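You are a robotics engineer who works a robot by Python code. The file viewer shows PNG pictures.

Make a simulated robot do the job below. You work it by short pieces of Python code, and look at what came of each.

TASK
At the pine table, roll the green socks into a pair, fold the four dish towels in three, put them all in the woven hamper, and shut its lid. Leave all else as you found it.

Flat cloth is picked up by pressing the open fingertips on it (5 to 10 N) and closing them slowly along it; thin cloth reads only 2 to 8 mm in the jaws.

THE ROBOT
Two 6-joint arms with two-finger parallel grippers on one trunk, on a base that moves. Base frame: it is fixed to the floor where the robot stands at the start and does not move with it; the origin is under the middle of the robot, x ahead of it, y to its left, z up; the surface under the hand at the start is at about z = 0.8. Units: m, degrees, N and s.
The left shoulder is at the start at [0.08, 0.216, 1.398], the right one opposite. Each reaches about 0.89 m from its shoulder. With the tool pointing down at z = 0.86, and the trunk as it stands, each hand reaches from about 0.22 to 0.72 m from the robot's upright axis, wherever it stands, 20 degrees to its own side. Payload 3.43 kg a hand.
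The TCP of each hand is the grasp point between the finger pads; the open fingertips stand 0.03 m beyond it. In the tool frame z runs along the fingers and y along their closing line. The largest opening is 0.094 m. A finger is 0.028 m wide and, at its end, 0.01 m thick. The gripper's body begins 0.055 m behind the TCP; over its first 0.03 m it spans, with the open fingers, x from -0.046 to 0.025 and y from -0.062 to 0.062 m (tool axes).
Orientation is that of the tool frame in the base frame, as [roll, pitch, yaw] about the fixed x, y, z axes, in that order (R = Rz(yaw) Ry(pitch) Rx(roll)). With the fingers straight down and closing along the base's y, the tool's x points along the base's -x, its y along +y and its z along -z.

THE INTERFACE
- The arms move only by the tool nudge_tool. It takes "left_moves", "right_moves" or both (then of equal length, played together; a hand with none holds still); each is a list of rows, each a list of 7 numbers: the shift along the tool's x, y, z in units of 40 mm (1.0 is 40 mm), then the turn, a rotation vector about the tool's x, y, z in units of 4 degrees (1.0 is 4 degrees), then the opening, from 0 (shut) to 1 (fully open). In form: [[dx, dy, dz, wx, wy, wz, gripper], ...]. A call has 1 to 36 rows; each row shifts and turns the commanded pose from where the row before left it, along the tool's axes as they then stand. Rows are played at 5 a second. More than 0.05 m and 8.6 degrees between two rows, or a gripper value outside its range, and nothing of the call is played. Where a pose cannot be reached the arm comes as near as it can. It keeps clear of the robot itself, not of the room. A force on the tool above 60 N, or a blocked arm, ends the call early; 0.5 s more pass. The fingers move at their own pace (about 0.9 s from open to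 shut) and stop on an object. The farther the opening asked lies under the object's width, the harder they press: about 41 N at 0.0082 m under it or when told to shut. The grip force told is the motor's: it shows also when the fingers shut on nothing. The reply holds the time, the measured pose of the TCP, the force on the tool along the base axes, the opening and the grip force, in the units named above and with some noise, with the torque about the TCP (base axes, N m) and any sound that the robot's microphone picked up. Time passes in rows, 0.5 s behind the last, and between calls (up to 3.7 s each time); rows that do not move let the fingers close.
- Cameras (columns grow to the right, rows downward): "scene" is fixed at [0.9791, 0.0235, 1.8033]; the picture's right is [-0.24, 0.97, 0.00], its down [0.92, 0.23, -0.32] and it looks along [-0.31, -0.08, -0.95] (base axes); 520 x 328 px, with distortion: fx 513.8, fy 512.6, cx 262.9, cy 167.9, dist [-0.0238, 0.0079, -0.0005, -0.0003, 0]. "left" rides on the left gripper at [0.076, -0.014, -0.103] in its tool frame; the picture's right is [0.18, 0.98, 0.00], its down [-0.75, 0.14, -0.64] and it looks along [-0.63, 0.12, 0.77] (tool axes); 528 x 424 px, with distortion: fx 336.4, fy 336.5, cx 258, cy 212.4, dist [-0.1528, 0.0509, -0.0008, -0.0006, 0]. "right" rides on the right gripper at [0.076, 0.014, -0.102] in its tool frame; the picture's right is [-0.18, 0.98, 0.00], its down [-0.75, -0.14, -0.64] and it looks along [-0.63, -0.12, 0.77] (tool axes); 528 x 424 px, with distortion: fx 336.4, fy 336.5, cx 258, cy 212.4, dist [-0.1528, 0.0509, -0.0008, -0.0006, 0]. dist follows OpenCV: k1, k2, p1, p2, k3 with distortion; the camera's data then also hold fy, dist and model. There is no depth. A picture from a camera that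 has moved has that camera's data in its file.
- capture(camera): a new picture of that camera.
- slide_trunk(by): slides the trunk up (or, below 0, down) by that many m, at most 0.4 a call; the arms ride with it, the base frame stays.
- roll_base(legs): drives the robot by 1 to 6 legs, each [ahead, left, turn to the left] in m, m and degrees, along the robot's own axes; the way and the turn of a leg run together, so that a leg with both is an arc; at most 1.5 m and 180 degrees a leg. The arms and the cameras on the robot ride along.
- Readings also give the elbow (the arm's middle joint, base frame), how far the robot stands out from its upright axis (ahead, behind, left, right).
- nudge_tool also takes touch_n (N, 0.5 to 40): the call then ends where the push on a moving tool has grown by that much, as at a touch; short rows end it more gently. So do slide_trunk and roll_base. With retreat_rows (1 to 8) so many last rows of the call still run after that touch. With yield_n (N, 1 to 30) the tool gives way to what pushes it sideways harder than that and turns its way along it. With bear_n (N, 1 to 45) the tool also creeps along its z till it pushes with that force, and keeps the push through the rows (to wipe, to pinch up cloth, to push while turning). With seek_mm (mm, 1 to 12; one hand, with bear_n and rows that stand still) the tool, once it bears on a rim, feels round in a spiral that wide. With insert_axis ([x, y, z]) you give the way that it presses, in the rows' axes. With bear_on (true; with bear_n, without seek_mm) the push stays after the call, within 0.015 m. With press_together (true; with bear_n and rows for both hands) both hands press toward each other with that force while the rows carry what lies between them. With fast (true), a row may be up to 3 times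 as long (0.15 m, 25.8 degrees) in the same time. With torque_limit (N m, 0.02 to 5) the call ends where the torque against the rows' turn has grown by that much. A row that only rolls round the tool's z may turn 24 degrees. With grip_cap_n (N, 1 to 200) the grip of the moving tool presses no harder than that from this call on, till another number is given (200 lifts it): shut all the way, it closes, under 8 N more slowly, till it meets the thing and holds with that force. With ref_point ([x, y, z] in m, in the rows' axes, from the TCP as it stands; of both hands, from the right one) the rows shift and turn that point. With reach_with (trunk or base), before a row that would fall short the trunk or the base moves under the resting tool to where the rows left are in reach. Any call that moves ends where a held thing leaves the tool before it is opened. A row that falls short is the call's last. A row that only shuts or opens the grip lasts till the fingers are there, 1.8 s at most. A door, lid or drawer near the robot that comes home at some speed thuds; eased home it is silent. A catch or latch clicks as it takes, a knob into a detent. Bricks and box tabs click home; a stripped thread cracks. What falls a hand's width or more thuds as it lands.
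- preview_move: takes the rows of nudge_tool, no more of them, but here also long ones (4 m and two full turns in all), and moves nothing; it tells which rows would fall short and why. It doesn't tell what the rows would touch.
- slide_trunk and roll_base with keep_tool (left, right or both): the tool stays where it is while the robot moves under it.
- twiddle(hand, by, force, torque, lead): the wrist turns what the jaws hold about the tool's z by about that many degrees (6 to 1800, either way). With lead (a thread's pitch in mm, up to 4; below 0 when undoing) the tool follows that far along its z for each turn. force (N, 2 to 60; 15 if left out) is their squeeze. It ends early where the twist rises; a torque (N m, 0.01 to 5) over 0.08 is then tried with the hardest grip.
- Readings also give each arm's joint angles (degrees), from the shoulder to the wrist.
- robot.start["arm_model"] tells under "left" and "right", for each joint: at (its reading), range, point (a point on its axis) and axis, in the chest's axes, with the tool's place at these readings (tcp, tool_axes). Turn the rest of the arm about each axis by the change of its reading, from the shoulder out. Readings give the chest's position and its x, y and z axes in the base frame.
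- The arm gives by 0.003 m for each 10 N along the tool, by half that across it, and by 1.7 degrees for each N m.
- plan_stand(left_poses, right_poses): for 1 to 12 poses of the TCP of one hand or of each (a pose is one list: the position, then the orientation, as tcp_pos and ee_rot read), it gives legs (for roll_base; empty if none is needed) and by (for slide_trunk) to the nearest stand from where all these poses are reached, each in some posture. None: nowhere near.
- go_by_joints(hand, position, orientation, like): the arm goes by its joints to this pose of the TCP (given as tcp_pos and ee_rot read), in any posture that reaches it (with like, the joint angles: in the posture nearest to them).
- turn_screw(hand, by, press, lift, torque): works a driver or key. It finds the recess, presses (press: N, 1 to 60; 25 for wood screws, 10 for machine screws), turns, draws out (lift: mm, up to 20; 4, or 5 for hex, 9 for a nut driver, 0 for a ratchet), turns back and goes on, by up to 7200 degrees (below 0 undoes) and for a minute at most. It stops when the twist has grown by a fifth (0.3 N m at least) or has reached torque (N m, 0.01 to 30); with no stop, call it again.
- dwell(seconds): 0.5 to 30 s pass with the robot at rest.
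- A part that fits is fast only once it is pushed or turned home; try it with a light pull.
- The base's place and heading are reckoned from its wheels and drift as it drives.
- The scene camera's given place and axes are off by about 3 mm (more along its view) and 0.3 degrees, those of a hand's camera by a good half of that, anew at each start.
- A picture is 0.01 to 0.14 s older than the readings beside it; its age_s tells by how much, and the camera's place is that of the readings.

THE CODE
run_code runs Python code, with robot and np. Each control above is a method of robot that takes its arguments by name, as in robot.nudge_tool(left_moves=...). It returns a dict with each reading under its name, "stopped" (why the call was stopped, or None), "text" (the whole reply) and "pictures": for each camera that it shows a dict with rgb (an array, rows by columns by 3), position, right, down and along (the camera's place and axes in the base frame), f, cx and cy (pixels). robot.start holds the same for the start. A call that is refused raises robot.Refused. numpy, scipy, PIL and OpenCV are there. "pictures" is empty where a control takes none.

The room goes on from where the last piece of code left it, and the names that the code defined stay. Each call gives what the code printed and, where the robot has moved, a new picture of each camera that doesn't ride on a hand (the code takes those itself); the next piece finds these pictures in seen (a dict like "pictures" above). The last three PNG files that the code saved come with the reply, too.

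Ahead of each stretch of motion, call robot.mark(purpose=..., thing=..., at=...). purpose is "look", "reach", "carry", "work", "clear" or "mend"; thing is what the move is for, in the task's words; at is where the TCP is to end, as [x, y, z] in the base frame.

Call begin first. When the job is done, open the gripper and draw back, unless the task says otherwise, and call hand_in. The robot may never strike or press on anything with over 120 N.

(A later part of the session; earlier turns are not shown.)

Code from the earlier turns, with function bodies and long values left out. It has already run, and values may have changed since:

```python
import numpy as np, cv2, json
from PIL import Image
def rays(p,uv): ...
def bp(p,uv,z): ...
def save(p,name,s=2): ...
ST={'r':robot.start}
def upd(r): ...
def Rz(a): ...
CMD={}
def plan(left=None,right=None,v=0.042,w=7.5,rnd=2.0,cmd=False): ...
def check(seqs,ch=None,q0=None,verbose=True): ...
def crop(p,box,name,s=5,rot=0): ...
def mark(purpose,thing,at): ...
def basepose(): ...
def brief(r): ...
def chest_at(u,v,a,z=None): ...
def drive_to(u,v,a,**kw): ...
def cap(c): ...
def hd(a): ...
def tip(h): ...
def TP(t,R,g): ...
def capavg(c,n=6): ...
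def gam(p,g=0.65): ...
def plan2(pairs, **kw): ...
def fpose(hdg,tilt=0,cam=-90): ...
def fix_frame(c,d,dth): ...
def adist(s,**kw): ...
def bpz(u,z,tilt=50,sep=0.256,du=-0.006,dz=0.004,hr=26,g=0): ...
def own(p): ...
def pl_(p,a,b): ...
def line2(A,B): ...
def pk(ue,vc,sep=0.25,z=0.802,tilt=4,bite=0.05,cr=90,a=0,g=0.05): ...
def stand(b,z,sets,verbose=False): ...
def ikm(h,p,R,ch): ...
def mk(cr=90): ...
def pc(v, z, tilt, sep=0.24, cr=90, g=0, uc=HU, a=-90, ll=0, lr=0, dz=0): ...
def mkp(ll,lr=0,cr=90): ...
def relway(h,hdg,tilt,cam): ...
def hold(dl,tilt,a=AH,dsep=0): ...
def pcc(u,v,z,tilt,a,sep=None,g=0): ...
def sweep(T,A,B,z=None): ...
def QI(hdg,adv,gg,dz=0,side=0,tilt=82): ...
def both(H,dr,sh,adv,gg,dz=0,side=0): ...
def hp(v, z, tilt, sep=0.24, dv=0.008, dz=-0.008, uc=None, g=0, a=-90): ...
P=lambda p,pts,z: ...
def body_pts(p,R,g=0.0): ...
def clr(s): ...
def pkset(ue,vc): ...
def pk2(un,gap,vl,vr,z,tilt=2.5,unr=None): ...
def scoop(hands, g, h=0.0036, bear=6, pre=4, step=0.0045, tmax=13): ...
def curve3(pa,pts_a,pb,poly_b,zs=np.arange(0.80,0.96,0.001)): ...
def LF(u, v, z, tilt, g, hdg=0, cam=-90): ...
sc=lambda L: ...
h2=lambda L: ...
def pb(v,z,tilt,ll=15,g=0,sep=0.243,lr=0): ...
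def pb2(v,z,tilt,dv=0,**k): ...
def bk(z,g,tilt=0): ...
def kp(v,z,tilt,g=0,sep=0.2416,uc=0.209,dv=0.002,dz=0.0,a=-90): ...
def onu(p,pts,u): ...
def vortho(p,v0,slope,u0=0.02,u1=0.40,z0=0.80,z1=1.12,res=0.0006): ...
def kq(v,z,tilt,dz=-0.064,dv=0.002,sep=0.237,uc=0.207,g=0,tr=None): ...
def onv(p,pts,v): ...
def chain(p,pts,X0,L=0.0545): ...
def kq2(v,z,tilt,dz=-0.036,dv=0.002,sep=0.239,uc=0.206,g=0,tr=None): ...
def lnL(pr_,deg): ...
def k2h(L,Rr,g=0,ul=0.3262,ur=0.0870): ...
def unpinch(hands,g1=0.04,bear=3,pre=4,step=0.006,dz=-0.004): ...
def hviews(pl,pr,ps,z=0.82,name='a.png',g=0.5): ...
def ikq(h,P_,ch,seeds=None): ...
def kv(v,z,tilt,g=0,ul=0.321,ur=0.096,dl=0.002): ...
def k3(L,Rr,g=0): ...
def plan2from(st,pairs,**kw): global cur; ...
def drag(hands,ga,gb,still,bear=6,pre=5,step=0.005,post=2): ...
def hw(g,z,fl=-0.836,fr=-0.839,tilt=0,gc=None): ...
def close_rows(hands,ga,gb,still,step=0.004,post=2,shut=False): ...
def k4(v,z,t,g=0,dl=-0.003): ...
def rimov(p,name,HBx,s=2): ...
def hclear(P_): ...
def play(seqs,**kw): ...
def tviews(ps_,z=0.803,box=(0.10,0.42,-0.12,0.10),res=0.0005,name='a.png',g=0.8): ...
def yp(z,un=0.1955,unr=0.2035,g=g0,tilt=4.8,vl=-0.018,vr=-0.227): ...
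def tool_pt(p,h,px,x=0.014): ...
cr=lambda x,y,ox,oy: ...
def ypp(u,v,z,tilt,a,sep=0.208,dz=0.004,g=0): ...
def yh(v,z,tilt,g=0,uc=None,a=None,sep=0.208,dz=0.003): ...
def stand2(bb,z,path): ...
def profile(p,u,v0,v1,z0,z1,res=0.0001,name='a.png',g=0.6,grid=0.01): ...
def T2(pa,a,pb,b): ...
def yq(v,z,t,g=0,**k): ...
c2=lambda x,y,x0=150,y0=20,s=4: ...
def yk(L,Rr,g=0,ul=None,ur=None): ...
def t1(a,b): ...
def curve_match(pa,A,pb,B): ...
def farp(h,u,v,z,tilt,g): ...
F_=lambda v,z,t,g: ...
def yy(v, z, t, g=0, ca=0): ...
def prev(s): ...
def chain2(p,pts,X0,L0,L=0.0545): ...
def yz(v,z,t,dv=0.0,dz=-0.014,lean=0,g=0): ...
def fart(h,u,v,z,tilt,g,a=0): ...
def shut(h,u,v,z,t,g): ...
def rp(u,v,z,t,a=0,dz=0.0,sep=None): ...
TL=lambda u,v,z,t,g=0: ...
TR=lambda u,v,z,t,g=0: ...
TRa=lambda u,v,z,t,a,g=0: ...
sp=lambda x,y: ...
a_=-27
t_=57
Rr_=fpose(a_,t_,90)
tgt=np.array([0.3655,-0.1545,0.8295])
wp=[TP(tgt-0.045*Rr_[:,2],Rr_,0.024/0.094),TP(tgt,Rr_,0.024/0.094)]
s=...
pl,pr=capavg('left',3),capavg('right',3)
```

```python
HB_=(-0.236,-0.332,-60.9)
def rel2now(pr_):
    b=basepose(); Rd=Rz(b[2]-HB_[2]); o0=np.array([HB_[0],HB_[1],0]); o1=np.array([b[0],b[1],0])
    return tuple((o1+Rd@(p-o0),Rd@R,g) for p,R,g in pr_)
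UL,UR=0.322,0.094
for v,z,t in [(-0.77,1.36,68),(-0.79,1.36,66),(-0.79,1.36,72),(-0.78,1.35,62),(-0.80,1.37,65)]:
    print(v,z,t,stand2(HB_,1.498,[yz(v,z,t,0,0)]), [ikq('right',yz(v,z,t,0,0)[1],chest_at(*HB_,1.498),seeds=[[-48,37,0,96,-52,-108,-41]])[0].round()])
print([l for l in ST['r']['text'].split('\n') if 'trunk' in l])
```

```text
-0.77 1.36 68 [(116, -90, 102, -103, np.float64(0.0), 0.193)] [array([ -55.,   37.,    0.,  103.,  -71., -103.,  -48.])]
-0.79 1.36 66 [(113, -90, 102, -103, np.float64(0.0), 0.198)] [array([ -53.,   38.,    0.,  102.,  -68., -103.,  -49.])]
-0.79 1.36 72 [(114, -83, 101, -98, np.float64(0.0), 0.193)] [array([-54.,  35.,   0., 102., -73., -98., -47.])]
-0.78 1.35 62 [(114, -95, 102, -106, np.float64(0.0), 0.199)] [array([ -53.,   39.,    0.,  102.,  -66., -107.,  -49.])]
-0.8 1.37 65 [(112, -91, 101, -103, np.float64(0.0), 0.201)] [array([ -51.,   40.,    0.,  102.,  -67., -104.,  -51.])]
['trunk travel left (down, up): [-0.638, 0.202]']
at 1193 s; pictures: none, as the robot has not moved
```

```python
r=upd(robot.slide_trunk(by=0.19)); CMD.clear(); brief(r)
carry=rel2now(yz(-0.78,1.358,65,0,0))
print([ (p+0.03*R[:,2]).round(3) for p,R,g in carry])
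s=plan2([(TL(0.40,0.024,1.24,48),TRa(0.395,-0.198,1.24,48,-2)),(TP([0.385,0.045,1.31],fpose(-7,57,-90),0),TP([0.358,-0.178,1.31],fpose(-7,57,90),0)),carry],v=0.022,w=4,rnd=1.5)
o=check(s); print(prev(s),min(adist(s)))
r=play(s)
pl,pr,ps=capavg('left',3),capavg('right',3),cap('scene')
save(gam(pl,0.8),'l.png');save(gam(pr,0.8),'r.png')
```

```text
t 1196.2 stopped: None
  left [0.3878 0.0177 1.1733] z [ 0.59  0.   -0.81] y [ 0.81 -0.01  0.59] F [ 1.2 -1.8 -1.8] gap 0.002 gf 4.7 q [-5, 28, 0, 96, 0, -88, -91]
  right [ 0.3815 -0.1928  1.1681] z [ 0.62 -0.02 -0.79] y [-0.79  0.02 -0.62] F [-1.1 -0.2 -2.3] gap 0.0017 gf 41.0 q [-22, 27, 0, 96, -18, -89, -65]
  base [-0.273 -0.212  6.4  ] chest z 1.4965
  | stops so far: 1
[array([0.355, 0.13 , 1.358]), array([ 0.267, -0.08 ,  1.358])]
left 16 rows; worst err 0.0000 at 2 qmin [  -5.   27.    0.   97.    0.  -93. -115.] qmax [ 22.  32.   0. 118.  45. -88. -91.] end [  22.   32.    0.  115.   45.  -93. -115.]
right 16 rows; worst err 0.0000 at 2 qmin [ -54.   27.    0.   97.  -68. -105.  -68.] qmax [-22.  39.   0. 114. -19. -89. -49.] end [ -54.   39.    0.  102.  -68. -105.  -49.]
every row is in reach 0.199
t 1201.0 stopped: None
  left [0.329  0.1413 1.3706] z [ 0.84 -0.35 -0.42] y [ 0.39 -0.16  0.91] F [ 1.9 -4.1 -2.2] gap 0.002 gf 4.7 q [22, 32, 0, 115, 45, -92, -115]
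  right [ 0.2418 -0.0698  1.3711] z [ 0.84 -0.35 -0.42] y [-0.39  0.17 -0.91] F [-0.4 -0.9 -2.1] gap 0.0017 gf 41.0 q [-54, 39, 0, 102, -69, -105, -49]
  base [-0.273 -0.212  6.4  ] chest z 1.4965
  | stops so far: 1
at 1203 s; pictures: scene, l.png, r.png
```

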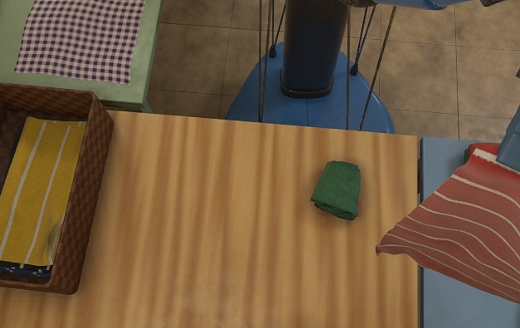

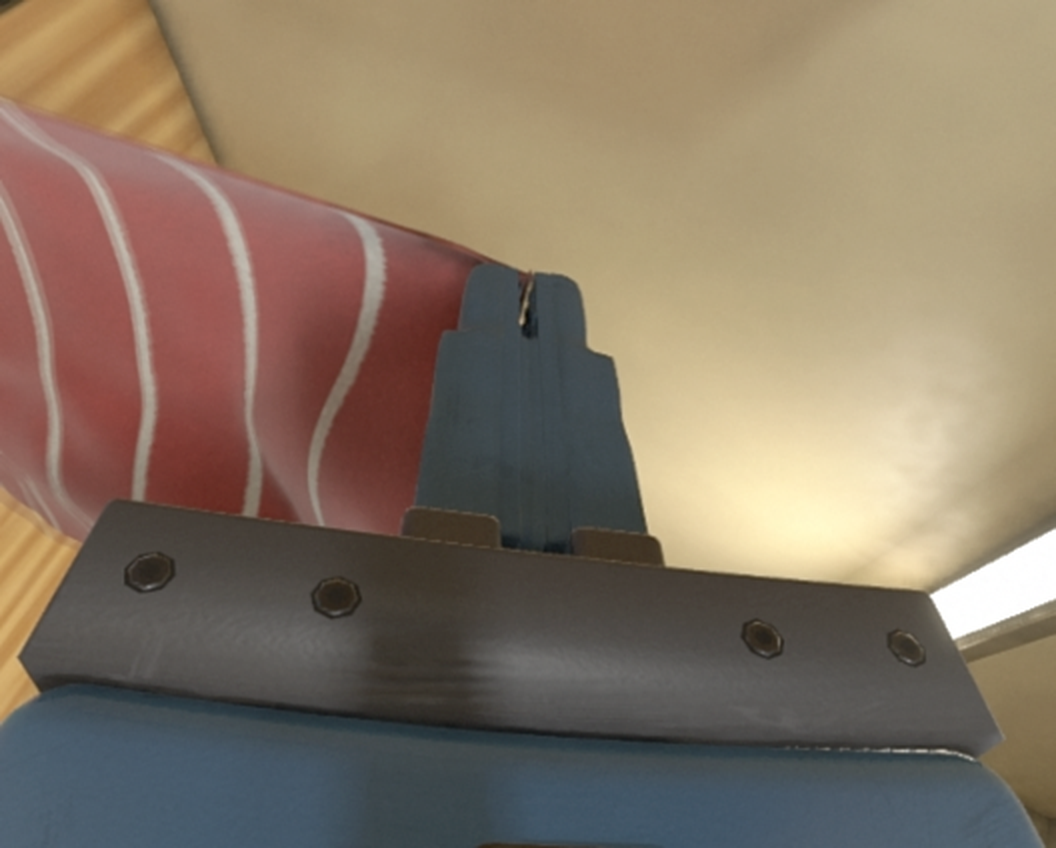

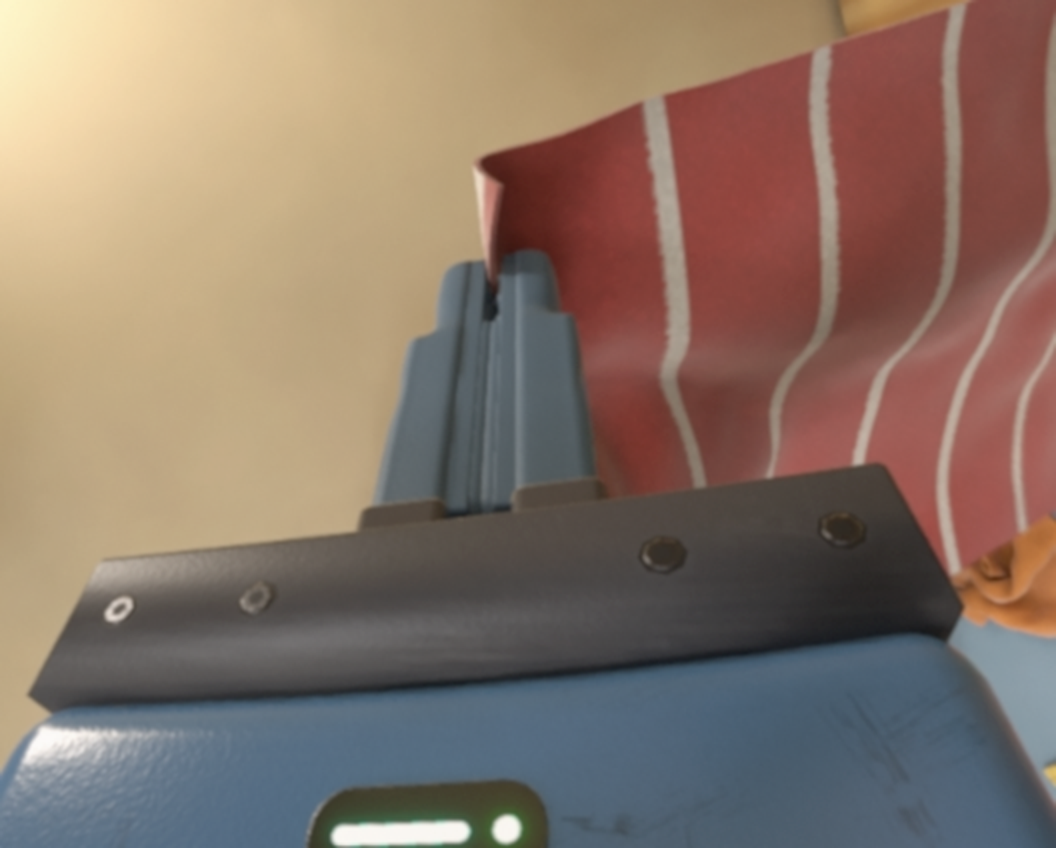

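```python
psa=capavg('scene',5); crop(gam(psa,0.7),(360,130,520,320),'a.png',5)
for z in (0.90,0.92,0.94,0.96,0.98): print(z,bp(psa,(377,247),z)[0].round(3))
print(tip('right'),tip('left'))
def chain3(p,pts,X0,L0,n,L=0.0545):
    # chain in the vertical plane along heading vector n
    B=np.array([n,[0,0,1.]]); o=B@np.array(p['position']); out=[B@X0]; Ls=[L0]+[L]*len(pts)
    for (x,y),l in zip(pts,Ls):
        d=B@rays(p,[(x/2,y/2)])[0]; d=d/np.linalg.norm(d); w=o-out[-1]; b=d@w; c=w@w-l*l
        out.append(o+(-b+np.sqrt(max(0,b*b-c)))*d)
    return np.array(out).round(3)
n_=hd(-22.7)
for L0 in (0.035,0.04,0.045,0.05):
    print(L0,chain3(pr,[(672,260),(828,250),(950,220),(1052,190)],tip('right'),L0,n_).tolist(), chain3(pl,[(374,270),(243,260),(125,240),(22,240)],tip('left'),L0,n_).tolist())
```

```text
0.9 [ 0.262 -0.108  0.9  ]
0.92 [ 0.266 -0.112  0.92 ]
0.94 [ 0.27  -0.117  0.94 ]
0.96 [ 0.274 -0.121  0.96 ]
0.98 [ 0.277 -0.125  0.98 ]
[ 0.2669 -0.0803  1.3585] [0.3542 0.1309 1.358 ]
0.035 [[0.277, 1.358], [0.258, 1.329], [0.266, 1.275], [0.268, 1.221], [0.269, 1.166]] [[0.276, 1.358], [0.272, 1.323], [0.284, 1.27], [0.286, 1.216], [0.281, 1.161]]
0.04 [[0.277, 1.358], [0.273, 1.319], [0.276, 1.264], [0.276, 1.21], [0.275, 1.155]] [[0.276, 1.358], [0.28, 1.318], [0.29, 1.265], [0.29, 1.21], [0.285, 1.156]]
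0.045 [[0.277, 1.358], [0.281, 1.314], [0.28, 1.259], [0.279, 1.205], [0.277, 1.15]] [[0.276, 1.358], [0.286, 1.314], [0.294, 1.26], [0.293, 1.206], [0.287, 1.152]]
0.05 [[0.277, 1.358], [0.287, 1.309], [0.284, 1.255], [0.282, 1.201], [0.279, 1.146]] [[0.276, 1.358], [0.292, 1.311], [0.298, 1.256], [0.296, 1.202], [0.289, 1.148]]
at 1203 s; pictures: a.png
```

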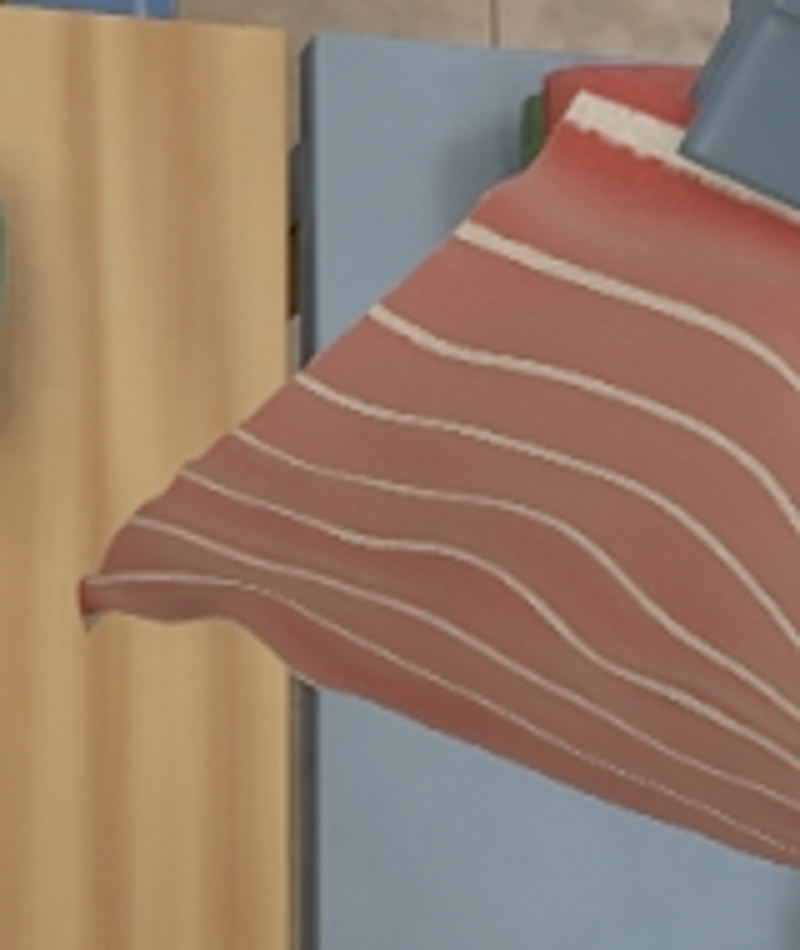

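```python
mark('carry','red dish towel',[0.322,-0.755,1.37])
r=upd(robot.slide_trunk(by=0.011)); CMD.clear()
r=drive_to(-0.252,-0.327,-61)
r=upd(robot.dwell(seconds=1.0))
b=basepose(); fix_frame([b[0],b[1],0],[0.014,-0.004,0],-1.1); print(basepose(),tip('left'),tip('right'))
pl,pr,ps=capavg('left',3),capavg('right',3),capavg('scene',3)
save(gam(pl,0.8),'l.png');save(gam(pr,0.8),'r.png'); crop(gam(ps,0.7),(0,60,160,310),'a.png',4)
```

```text
t 1207.5 stopped: None
  left [ 0.3003 -0.7491  1.3817] z [-0.   -0.91 -0.42] y [ 0.   -0.42  0.91] F [-2.2 -4.  -2.4] gap 0.002 gf 5.0 q [22, 32, 0, 115, 45, -92, -115]
  right [ 0.0719 -0.7491  1.3827] z [-0.01 -0.91 -0.42] y [ 0.    0.42 -0.91] F [-1.2 -0.8 -2.3] gap 0.0017 gf 41.2 q [-54, 38, 0, 102, -68, -104, -49]
  base [ -0.259  -0.324 -61.5  ] chest z 1.5079
  | stops so far: 1
(np.float64(-0.24477060163858083), np.float64(-0.32864322699113047), -62.6) [ 0.3047 -0.7923  1.3691] [ 0.0762 -0.7879  1.3699]
at 1210 s; pictures: scene, l.png, r.png, a.png
```

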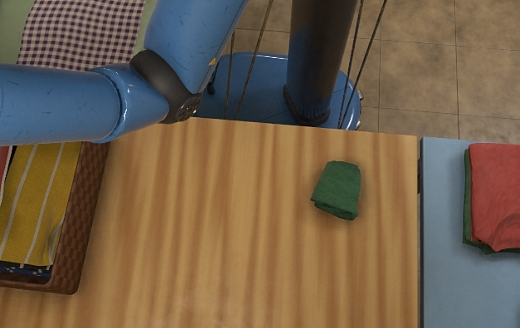

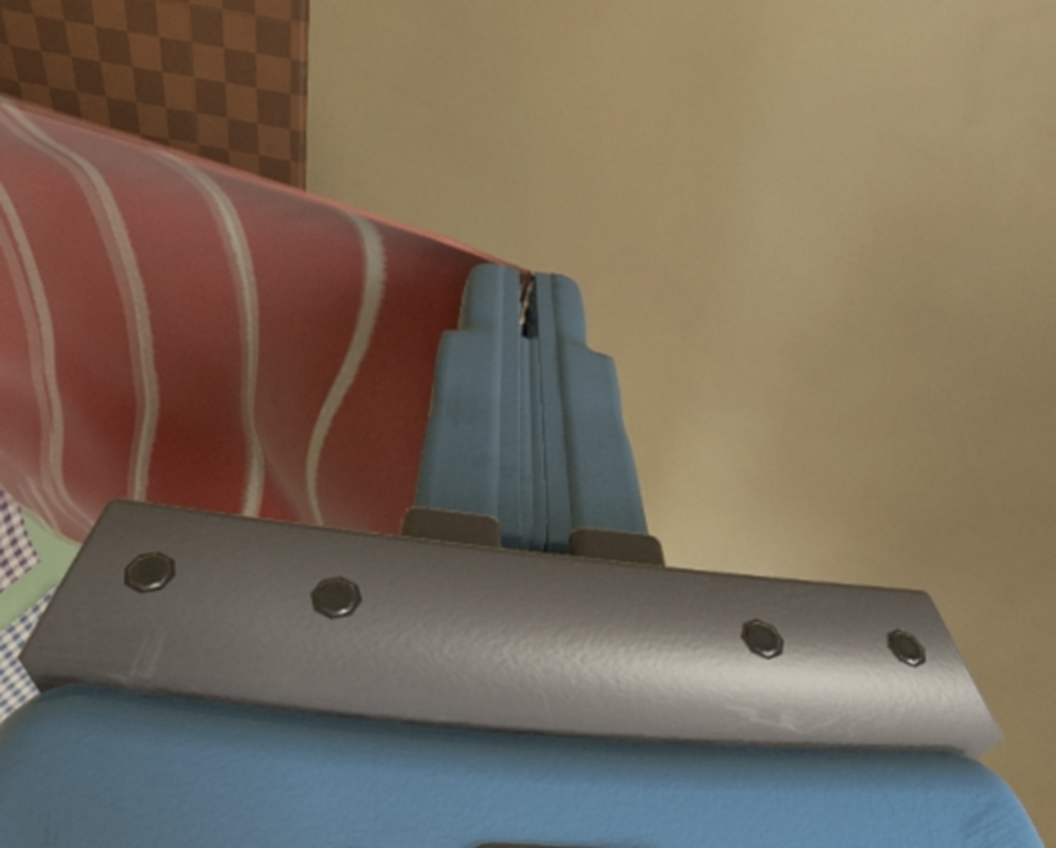

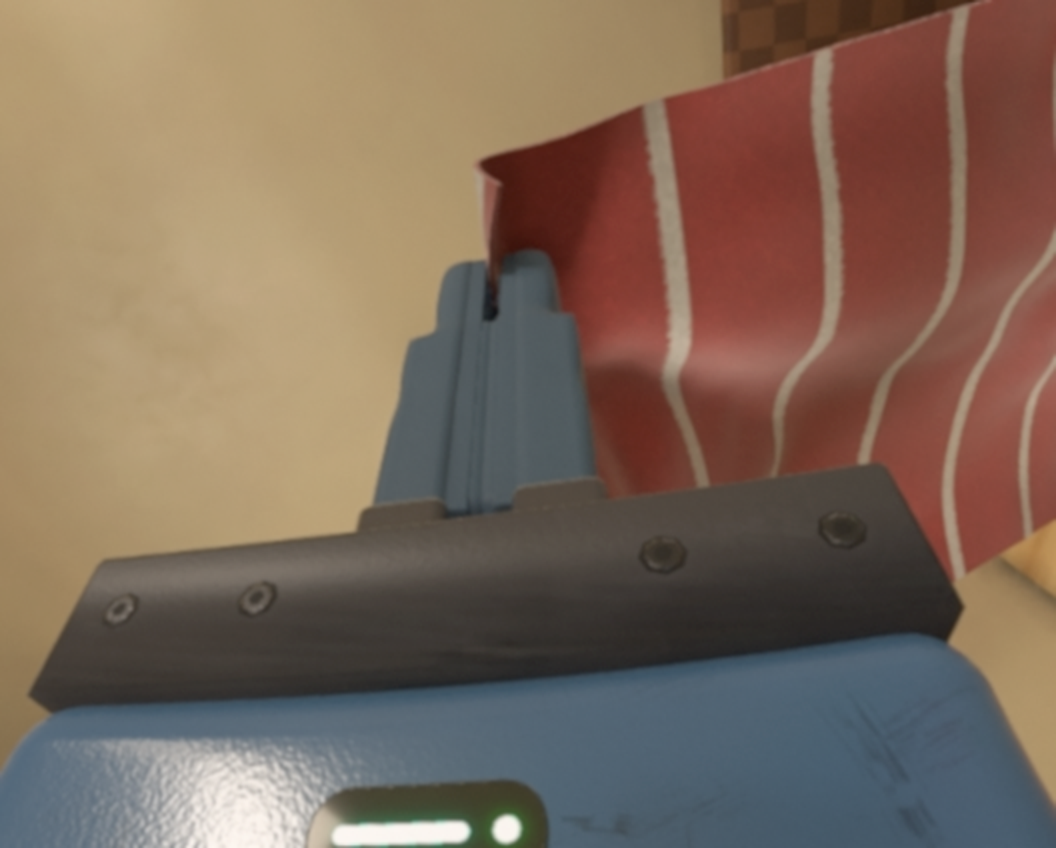

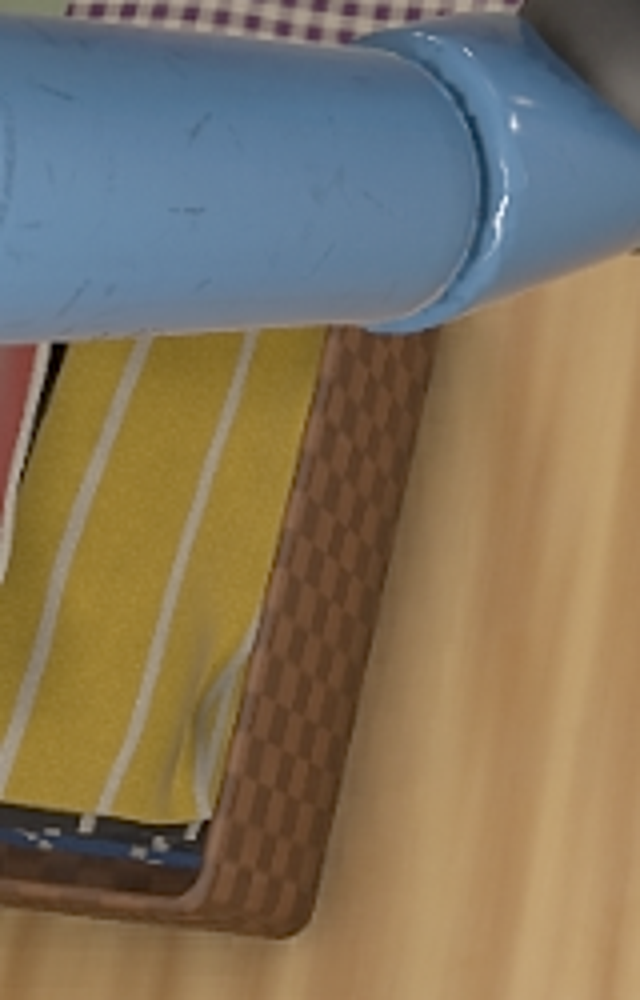

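```python
old=np.array(Image.open('s.png')); new=np.array(Image.fromarray(ps['rgb']).resize((1040,656),Image.LANCZOS))
a=np.vstack([old[80:280,370:760],new[80:280,370:760]]); Image.fromarray(a).resize((1170,1200),Image.BICUBIC).save('a.png')
def lidline(p,pts):
    return [tuple(np.round(x,3)) for x in onv(p,pts,-0.921)]
print(lidline(pl,[(310,2),(305,185)]),lidline(pr,[(720,2),(724,75)]))
```

```text
[(np.float64(0.329), np.float64(-0.921), np.float64(1.208)), (np.float64(0.246), np.float64(-0.921), np.float64(1.205))] [(np.float64(0.046), np.float64(-0.921), np.float64(1.204)), (np.float64(0.077), np.float64(-0.921), np.float64(1.203))]
at 1210 s; pictures: a.png
```

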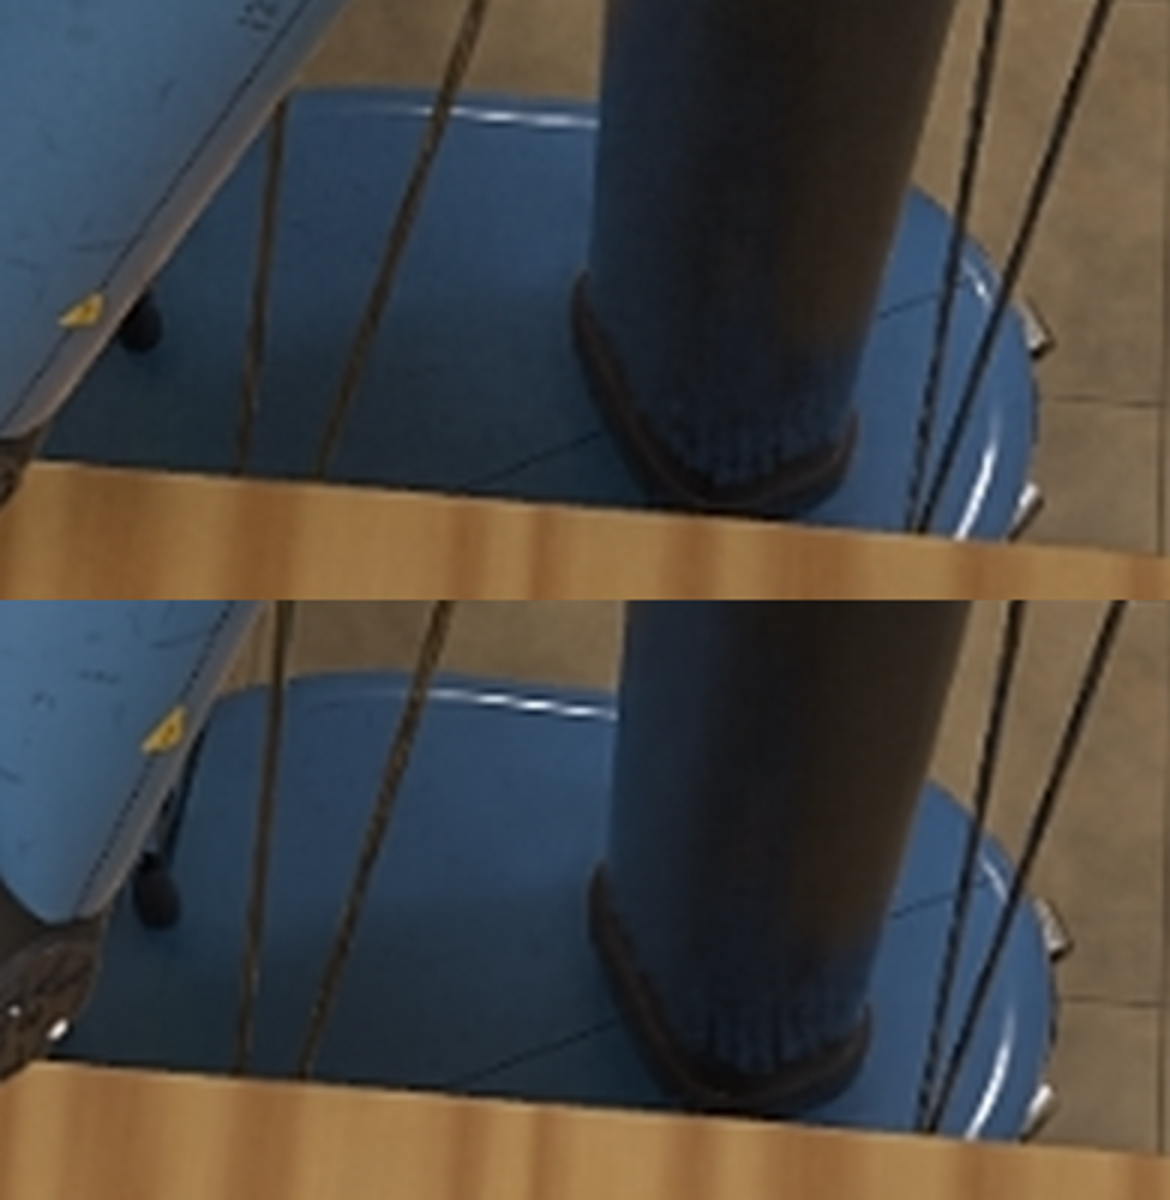

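```python
UL,UR=0.326,0.097
s=plan2([yz(-0.785,1.36,64,0,0),yz(-0.785,1.315,54,0,0),yz(-0.79,1.285,48,0,0)],v=0.012,w=3,rnd=1.5); o=check(s); print(prev(s),clr(s))
r=play(s)
pl,pr,ps=capavg('left',3),capavg('right',3),capavg('scene',3)
save(gam(pl,0.7),'l.png');save(gam(pr,0.7),'r.png'); crop(gam(ps,0.7),(0,120,110,300),'a.png',5)
```

```text
left 10 rows; worst err 0.0000 at 5 qmin [  20.   32.    0.  107.   34. -101. -119.] qmax [  24.   33.    0.  115.   45.  -92. -115.] end [  20.   33.    0.  107.   34. -101. -119.]
right 10 rows; worst err 0.0000 at 5 qmin [ -54.   38.    0.   96.  -68. -110.  -49.] qmax [ -50.   39.    0.  101.  -50. -104.  -42.] end [ -50.   38.    0.   96.  -50. -110.  -42.]
every row is in reach {'left': 0.35, 'right': 0.352}
t 1212.8 stopped: None
  left [ 0.3264 -0.768   1.3046] z [-0.01 -0.74 -0.67] y [ 0.   -0.67  0.74] F [-2.2 -1.9  0.6] gap 0.002 gf 5.3 q [20, 33, 0, 106, 34, -101, -119]
  right [ 0.0969 -0.7681  1.3047] z [-0.   -0.74 -0.67] y [-0.01  0.67 -0.74] F [-0.3  0.3  0.2] gap 0.0017 gf 41.4 q [-50, 38, 0, 96, -51, -110, -42]
  base [ -0.245  -0.329 -62.6  ] chest z 1.5079
  | stops so far: 1
at 1214 s; pictures: scene, l.png, r.png, a.png
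```

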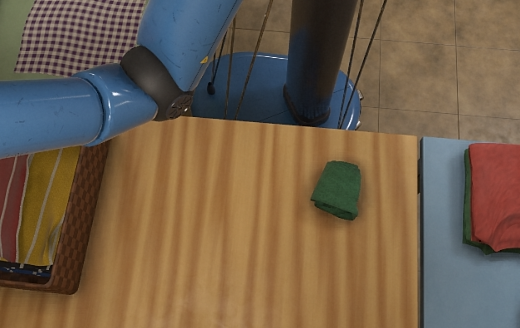

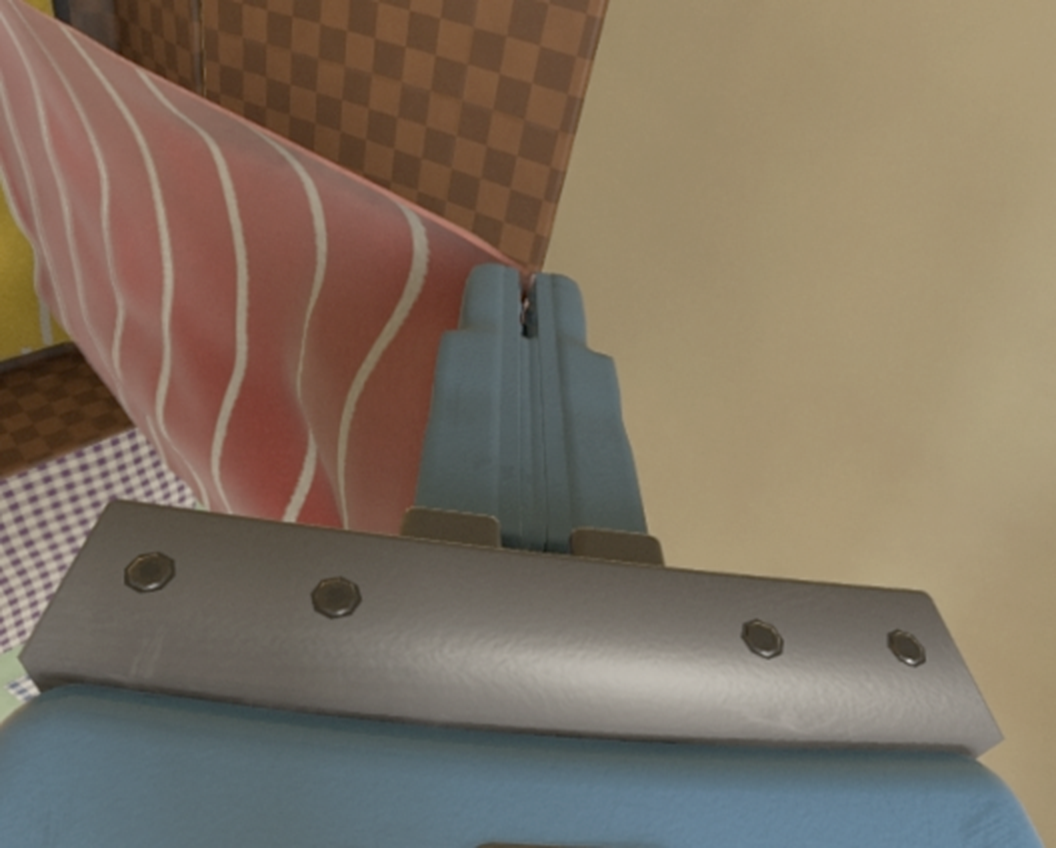

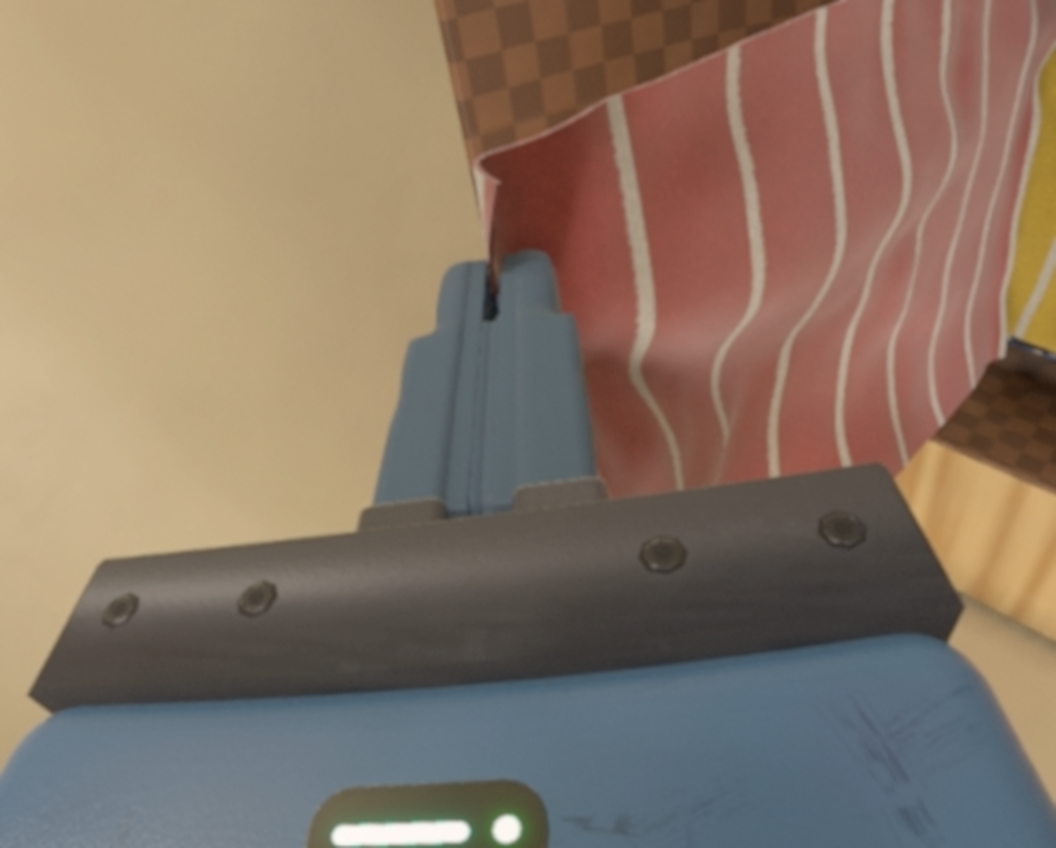

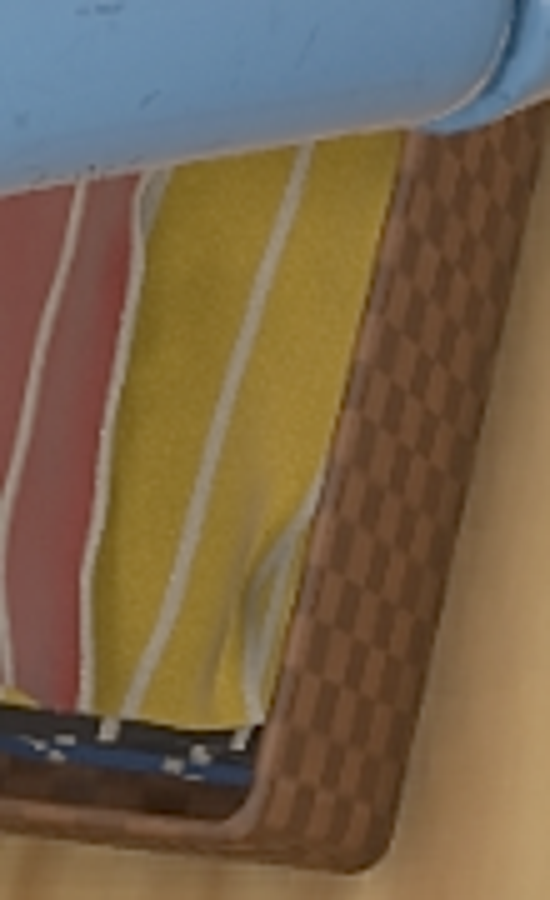

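```python
print('yellow s2 left end (0.344,-0.758):',P(pr,[(1020,336),(1054,250)],0.824))
print('yellow s3 right end (0.052,-0.783):',P(pl,[(47,343)],0.824),' crease/black',P(pl,[(54,5),(72,10),(120,30)],0.82))
print(chain2(pr,[(636,230),(756,230),(838,210),(903,190),(948,170),(978,150),(1015,140),(1032,130)],tip('right'),0.046))
print(chain2(pl,[(420,240),(318,220),(228,180),(150,140),(88,120),(40,100)],tip('left'),0.046))
for z in (0.845,0.855,0.865): print(z,[bp(ps,(x/5-.4,120+y/5-.4),z)[0].round(3) for x,y in [(90,712),(88,580),(110,440),(135,280),(140,185)]],P(pr,[(1003,355),(1010,250),(1033,130),(1054,45)],z))
```

```text
yellow s2 left end (0.344,-0.758): [array([ 0.348, -0.764,  0.824]), array([ 0.273, -0.76 ,  0.824])]
yellow s3 right end (0.052,-0.783): [array([ 0.052, -0.788,  0.824])]  crease/black [array([ 0.3  , -0.847,  0.82 ]), array([ 0.297, -0.857,  0.82 ]), array([ 0.284, -0.888,  0.82 ])]
[[-0.79   1.285]
 [-0.794  1.239]
 [-0.791  1.184]
 [-0.789  1.13 ]
 [-0.786  1.075]
 [-0.785  1.021]
 [-0.788  0.967]
 [-0.784  0.912]
 [-0.788  0.858]]
[[-0.79   1.285]
 [-0.802  1.24 ]
 [-0.806  1.186]
 [-0.803  1.131]
 [-0.797  1.077]
 [-0.791  1.023]
 [-0.786  0.969]]
0.845 [array([ 0.339, -0.763,  0.845]), array([ 0.29 , -0.775,  0.845]), array([ 0.236, -0.78 ,  0.845]), array([ 0.171, -0.785,  0.845]), array([ 0.132, -0.793,  0.845])] [array([ 0.356, -0.768,  0.845]), array([ 0.27 , -0.784,  0.845]), array([ 0.185, -0.79 ,  0.845]), array([ 0.135, -0.792,  0.845])]
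0.855 [array([ 0.34 , -0.758,  0.855]), array([ 0.292, -0.77 ,  0.855]), array([ 0.238, -0.775,  0.855]), array([ 0.174, -0.78 ,  0.855]), array([ 0.135, -0.787,  0.855])] [array([ 0.35 , -0.766,  0.855]), array([ 0.265, -0.782,  0.855]), array([ 0.182, -0.788,  0.855]), array([ 0.133, -0.789,  0.855])]
0.865 [array([ 0.341, -0.753,  0.865]), array([ 0.293, -0.765,  0.865]), array([ 0.24 , -0.77 ,  0.865]), array([ 0.176, -0.775,  0.865]), array([ 0.138, -0.782,  0.865])] [array([ 0.343, -0.765,  0.865]), array([ 0.26 , -0.78 ,  0.865]), array([ 0.179, -0.786,  0.865]), array([ 0.131, -0.787,  0.865])]
at 1214 s; pictures: none, as the robot has not moved
```

```python
fix_frame([0.2,-0.77,0],[-0.001,0.004,0],0)
s=plan2([yz(-0.858,1.283,50,-0.008,0)],v=0.009,w=3,rnd=2); s={h:v+[v[-1]]*4 for h,v in s.items()}
o=check(s); print(prev(s),clr(s)); r=play(s,quiet=True)
pl,pr,ps=capavg('left',3),capavg('right',3),capavg('scene',3)
save(gam(pl,0.7),'l.png');save(gam(pr,0.7),'r.png'); crop(gam(ps,0.7),(0,120,110,300),'a.png',5)
```

```text
left 15 rows; worst err 0.0000 at 4 qmin [  14.   33.    0.   93.   30. -100. -119.] qmax [  20.   39.    0.  106.   34.  -90. -119.] end [  14.   39.    0.   93.   30.  -90. -119.]
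right 15 rows; worst err 0.0000 at 8 qmin [ -49.   39.    0.   90.  -50. -110.  -43.] qmax [ -43.   40.    0.   96.  -47. -103.  -42.] end [ -43.   40.    0.   90.  -47. -103.  -43.]
every row is in reach {'left': 0.346, 'right': 0.347}
at 1217 s; pictures: scene, l.png, r.png, a.png
```

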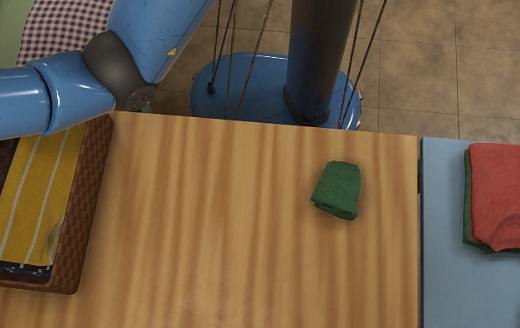

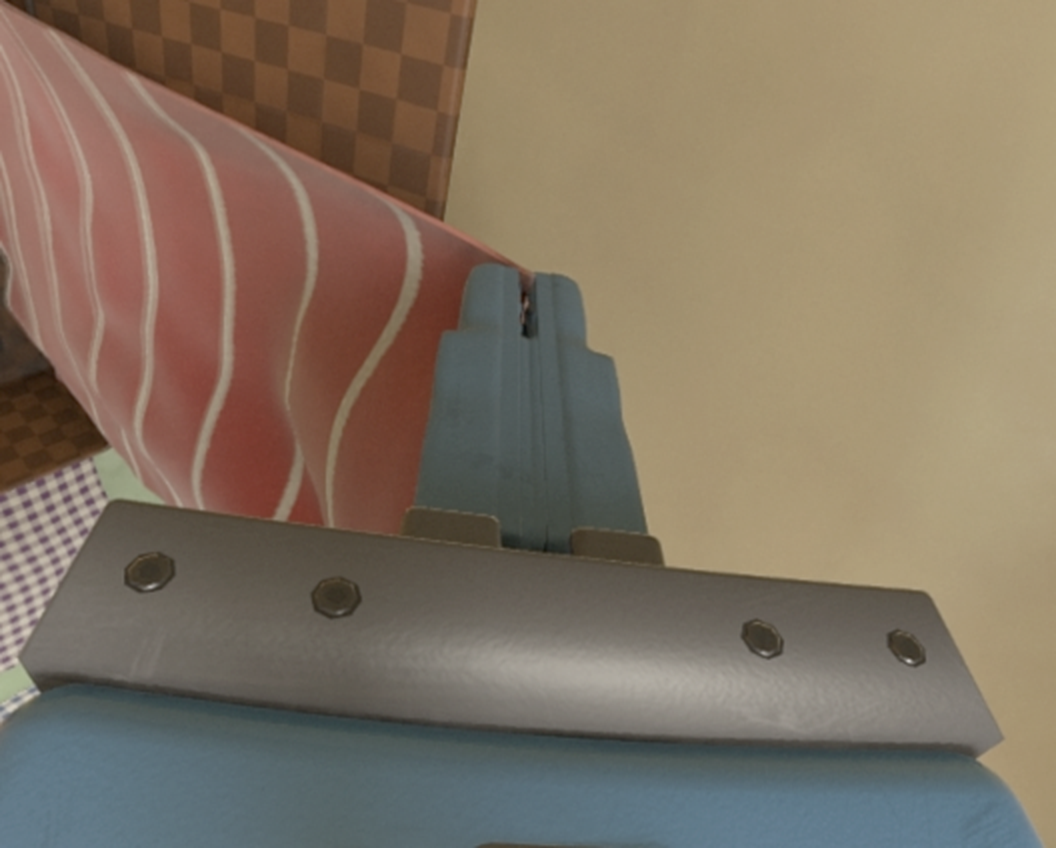

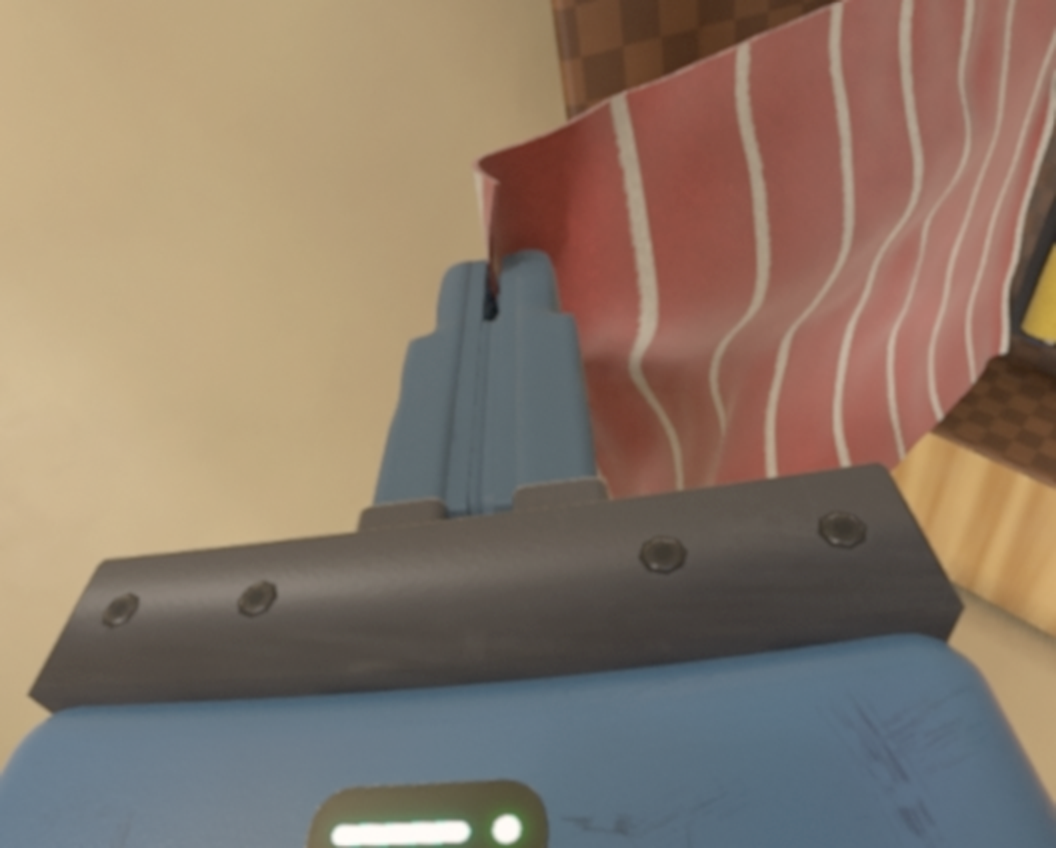

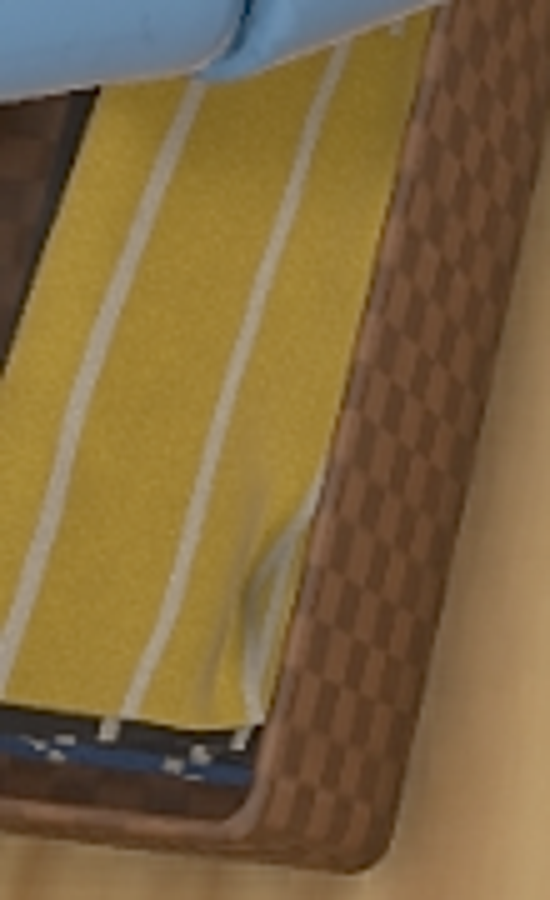

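```python
s=plan2([yz(-0.858,1.252,49,-0.008,0),yz(-0.845,1.245,48,-0.008,0),yz(-0.785,1.228,46,-0.005,0)],v=0.008,w=3,rnd=1.5)
o=check(s); print(prev(s),clr(s)); r=play(s,quiet=True)
pl,pr,ps=capavg('left',3),capavg('right',3),capavg('scene',3)
save(gam(pl,0.7),'l.png');save(gam(pr,0.7),'r.png'); crop(gam(ps,0.7),(0,120,110,300),'a.png',5)
```

```text
left 16 rows; worst err 0.0000 at 15 qmin [  14.   29.    0.   92.   30.  -95. -123.] qmax [  19.   39.    0.  103.   32.  -88. -120.] end [  19.   29.    0.  103.   32.  -95. -123.]
right 16 rows; worst err 0.0000 at 15 qmin [ -49.   34.    0.   89.  -47. -107.  -43.] qmax [ -42.   40.    0.   93.  -46. -101.  -36.] end [ -49.   34.    0.   93.  -47. -107.  -36.]
every row is in reach {'left': 0.293, 'right': 0.297}
at 1222 s; pictures: scene, l.png, r.png, a.png
```

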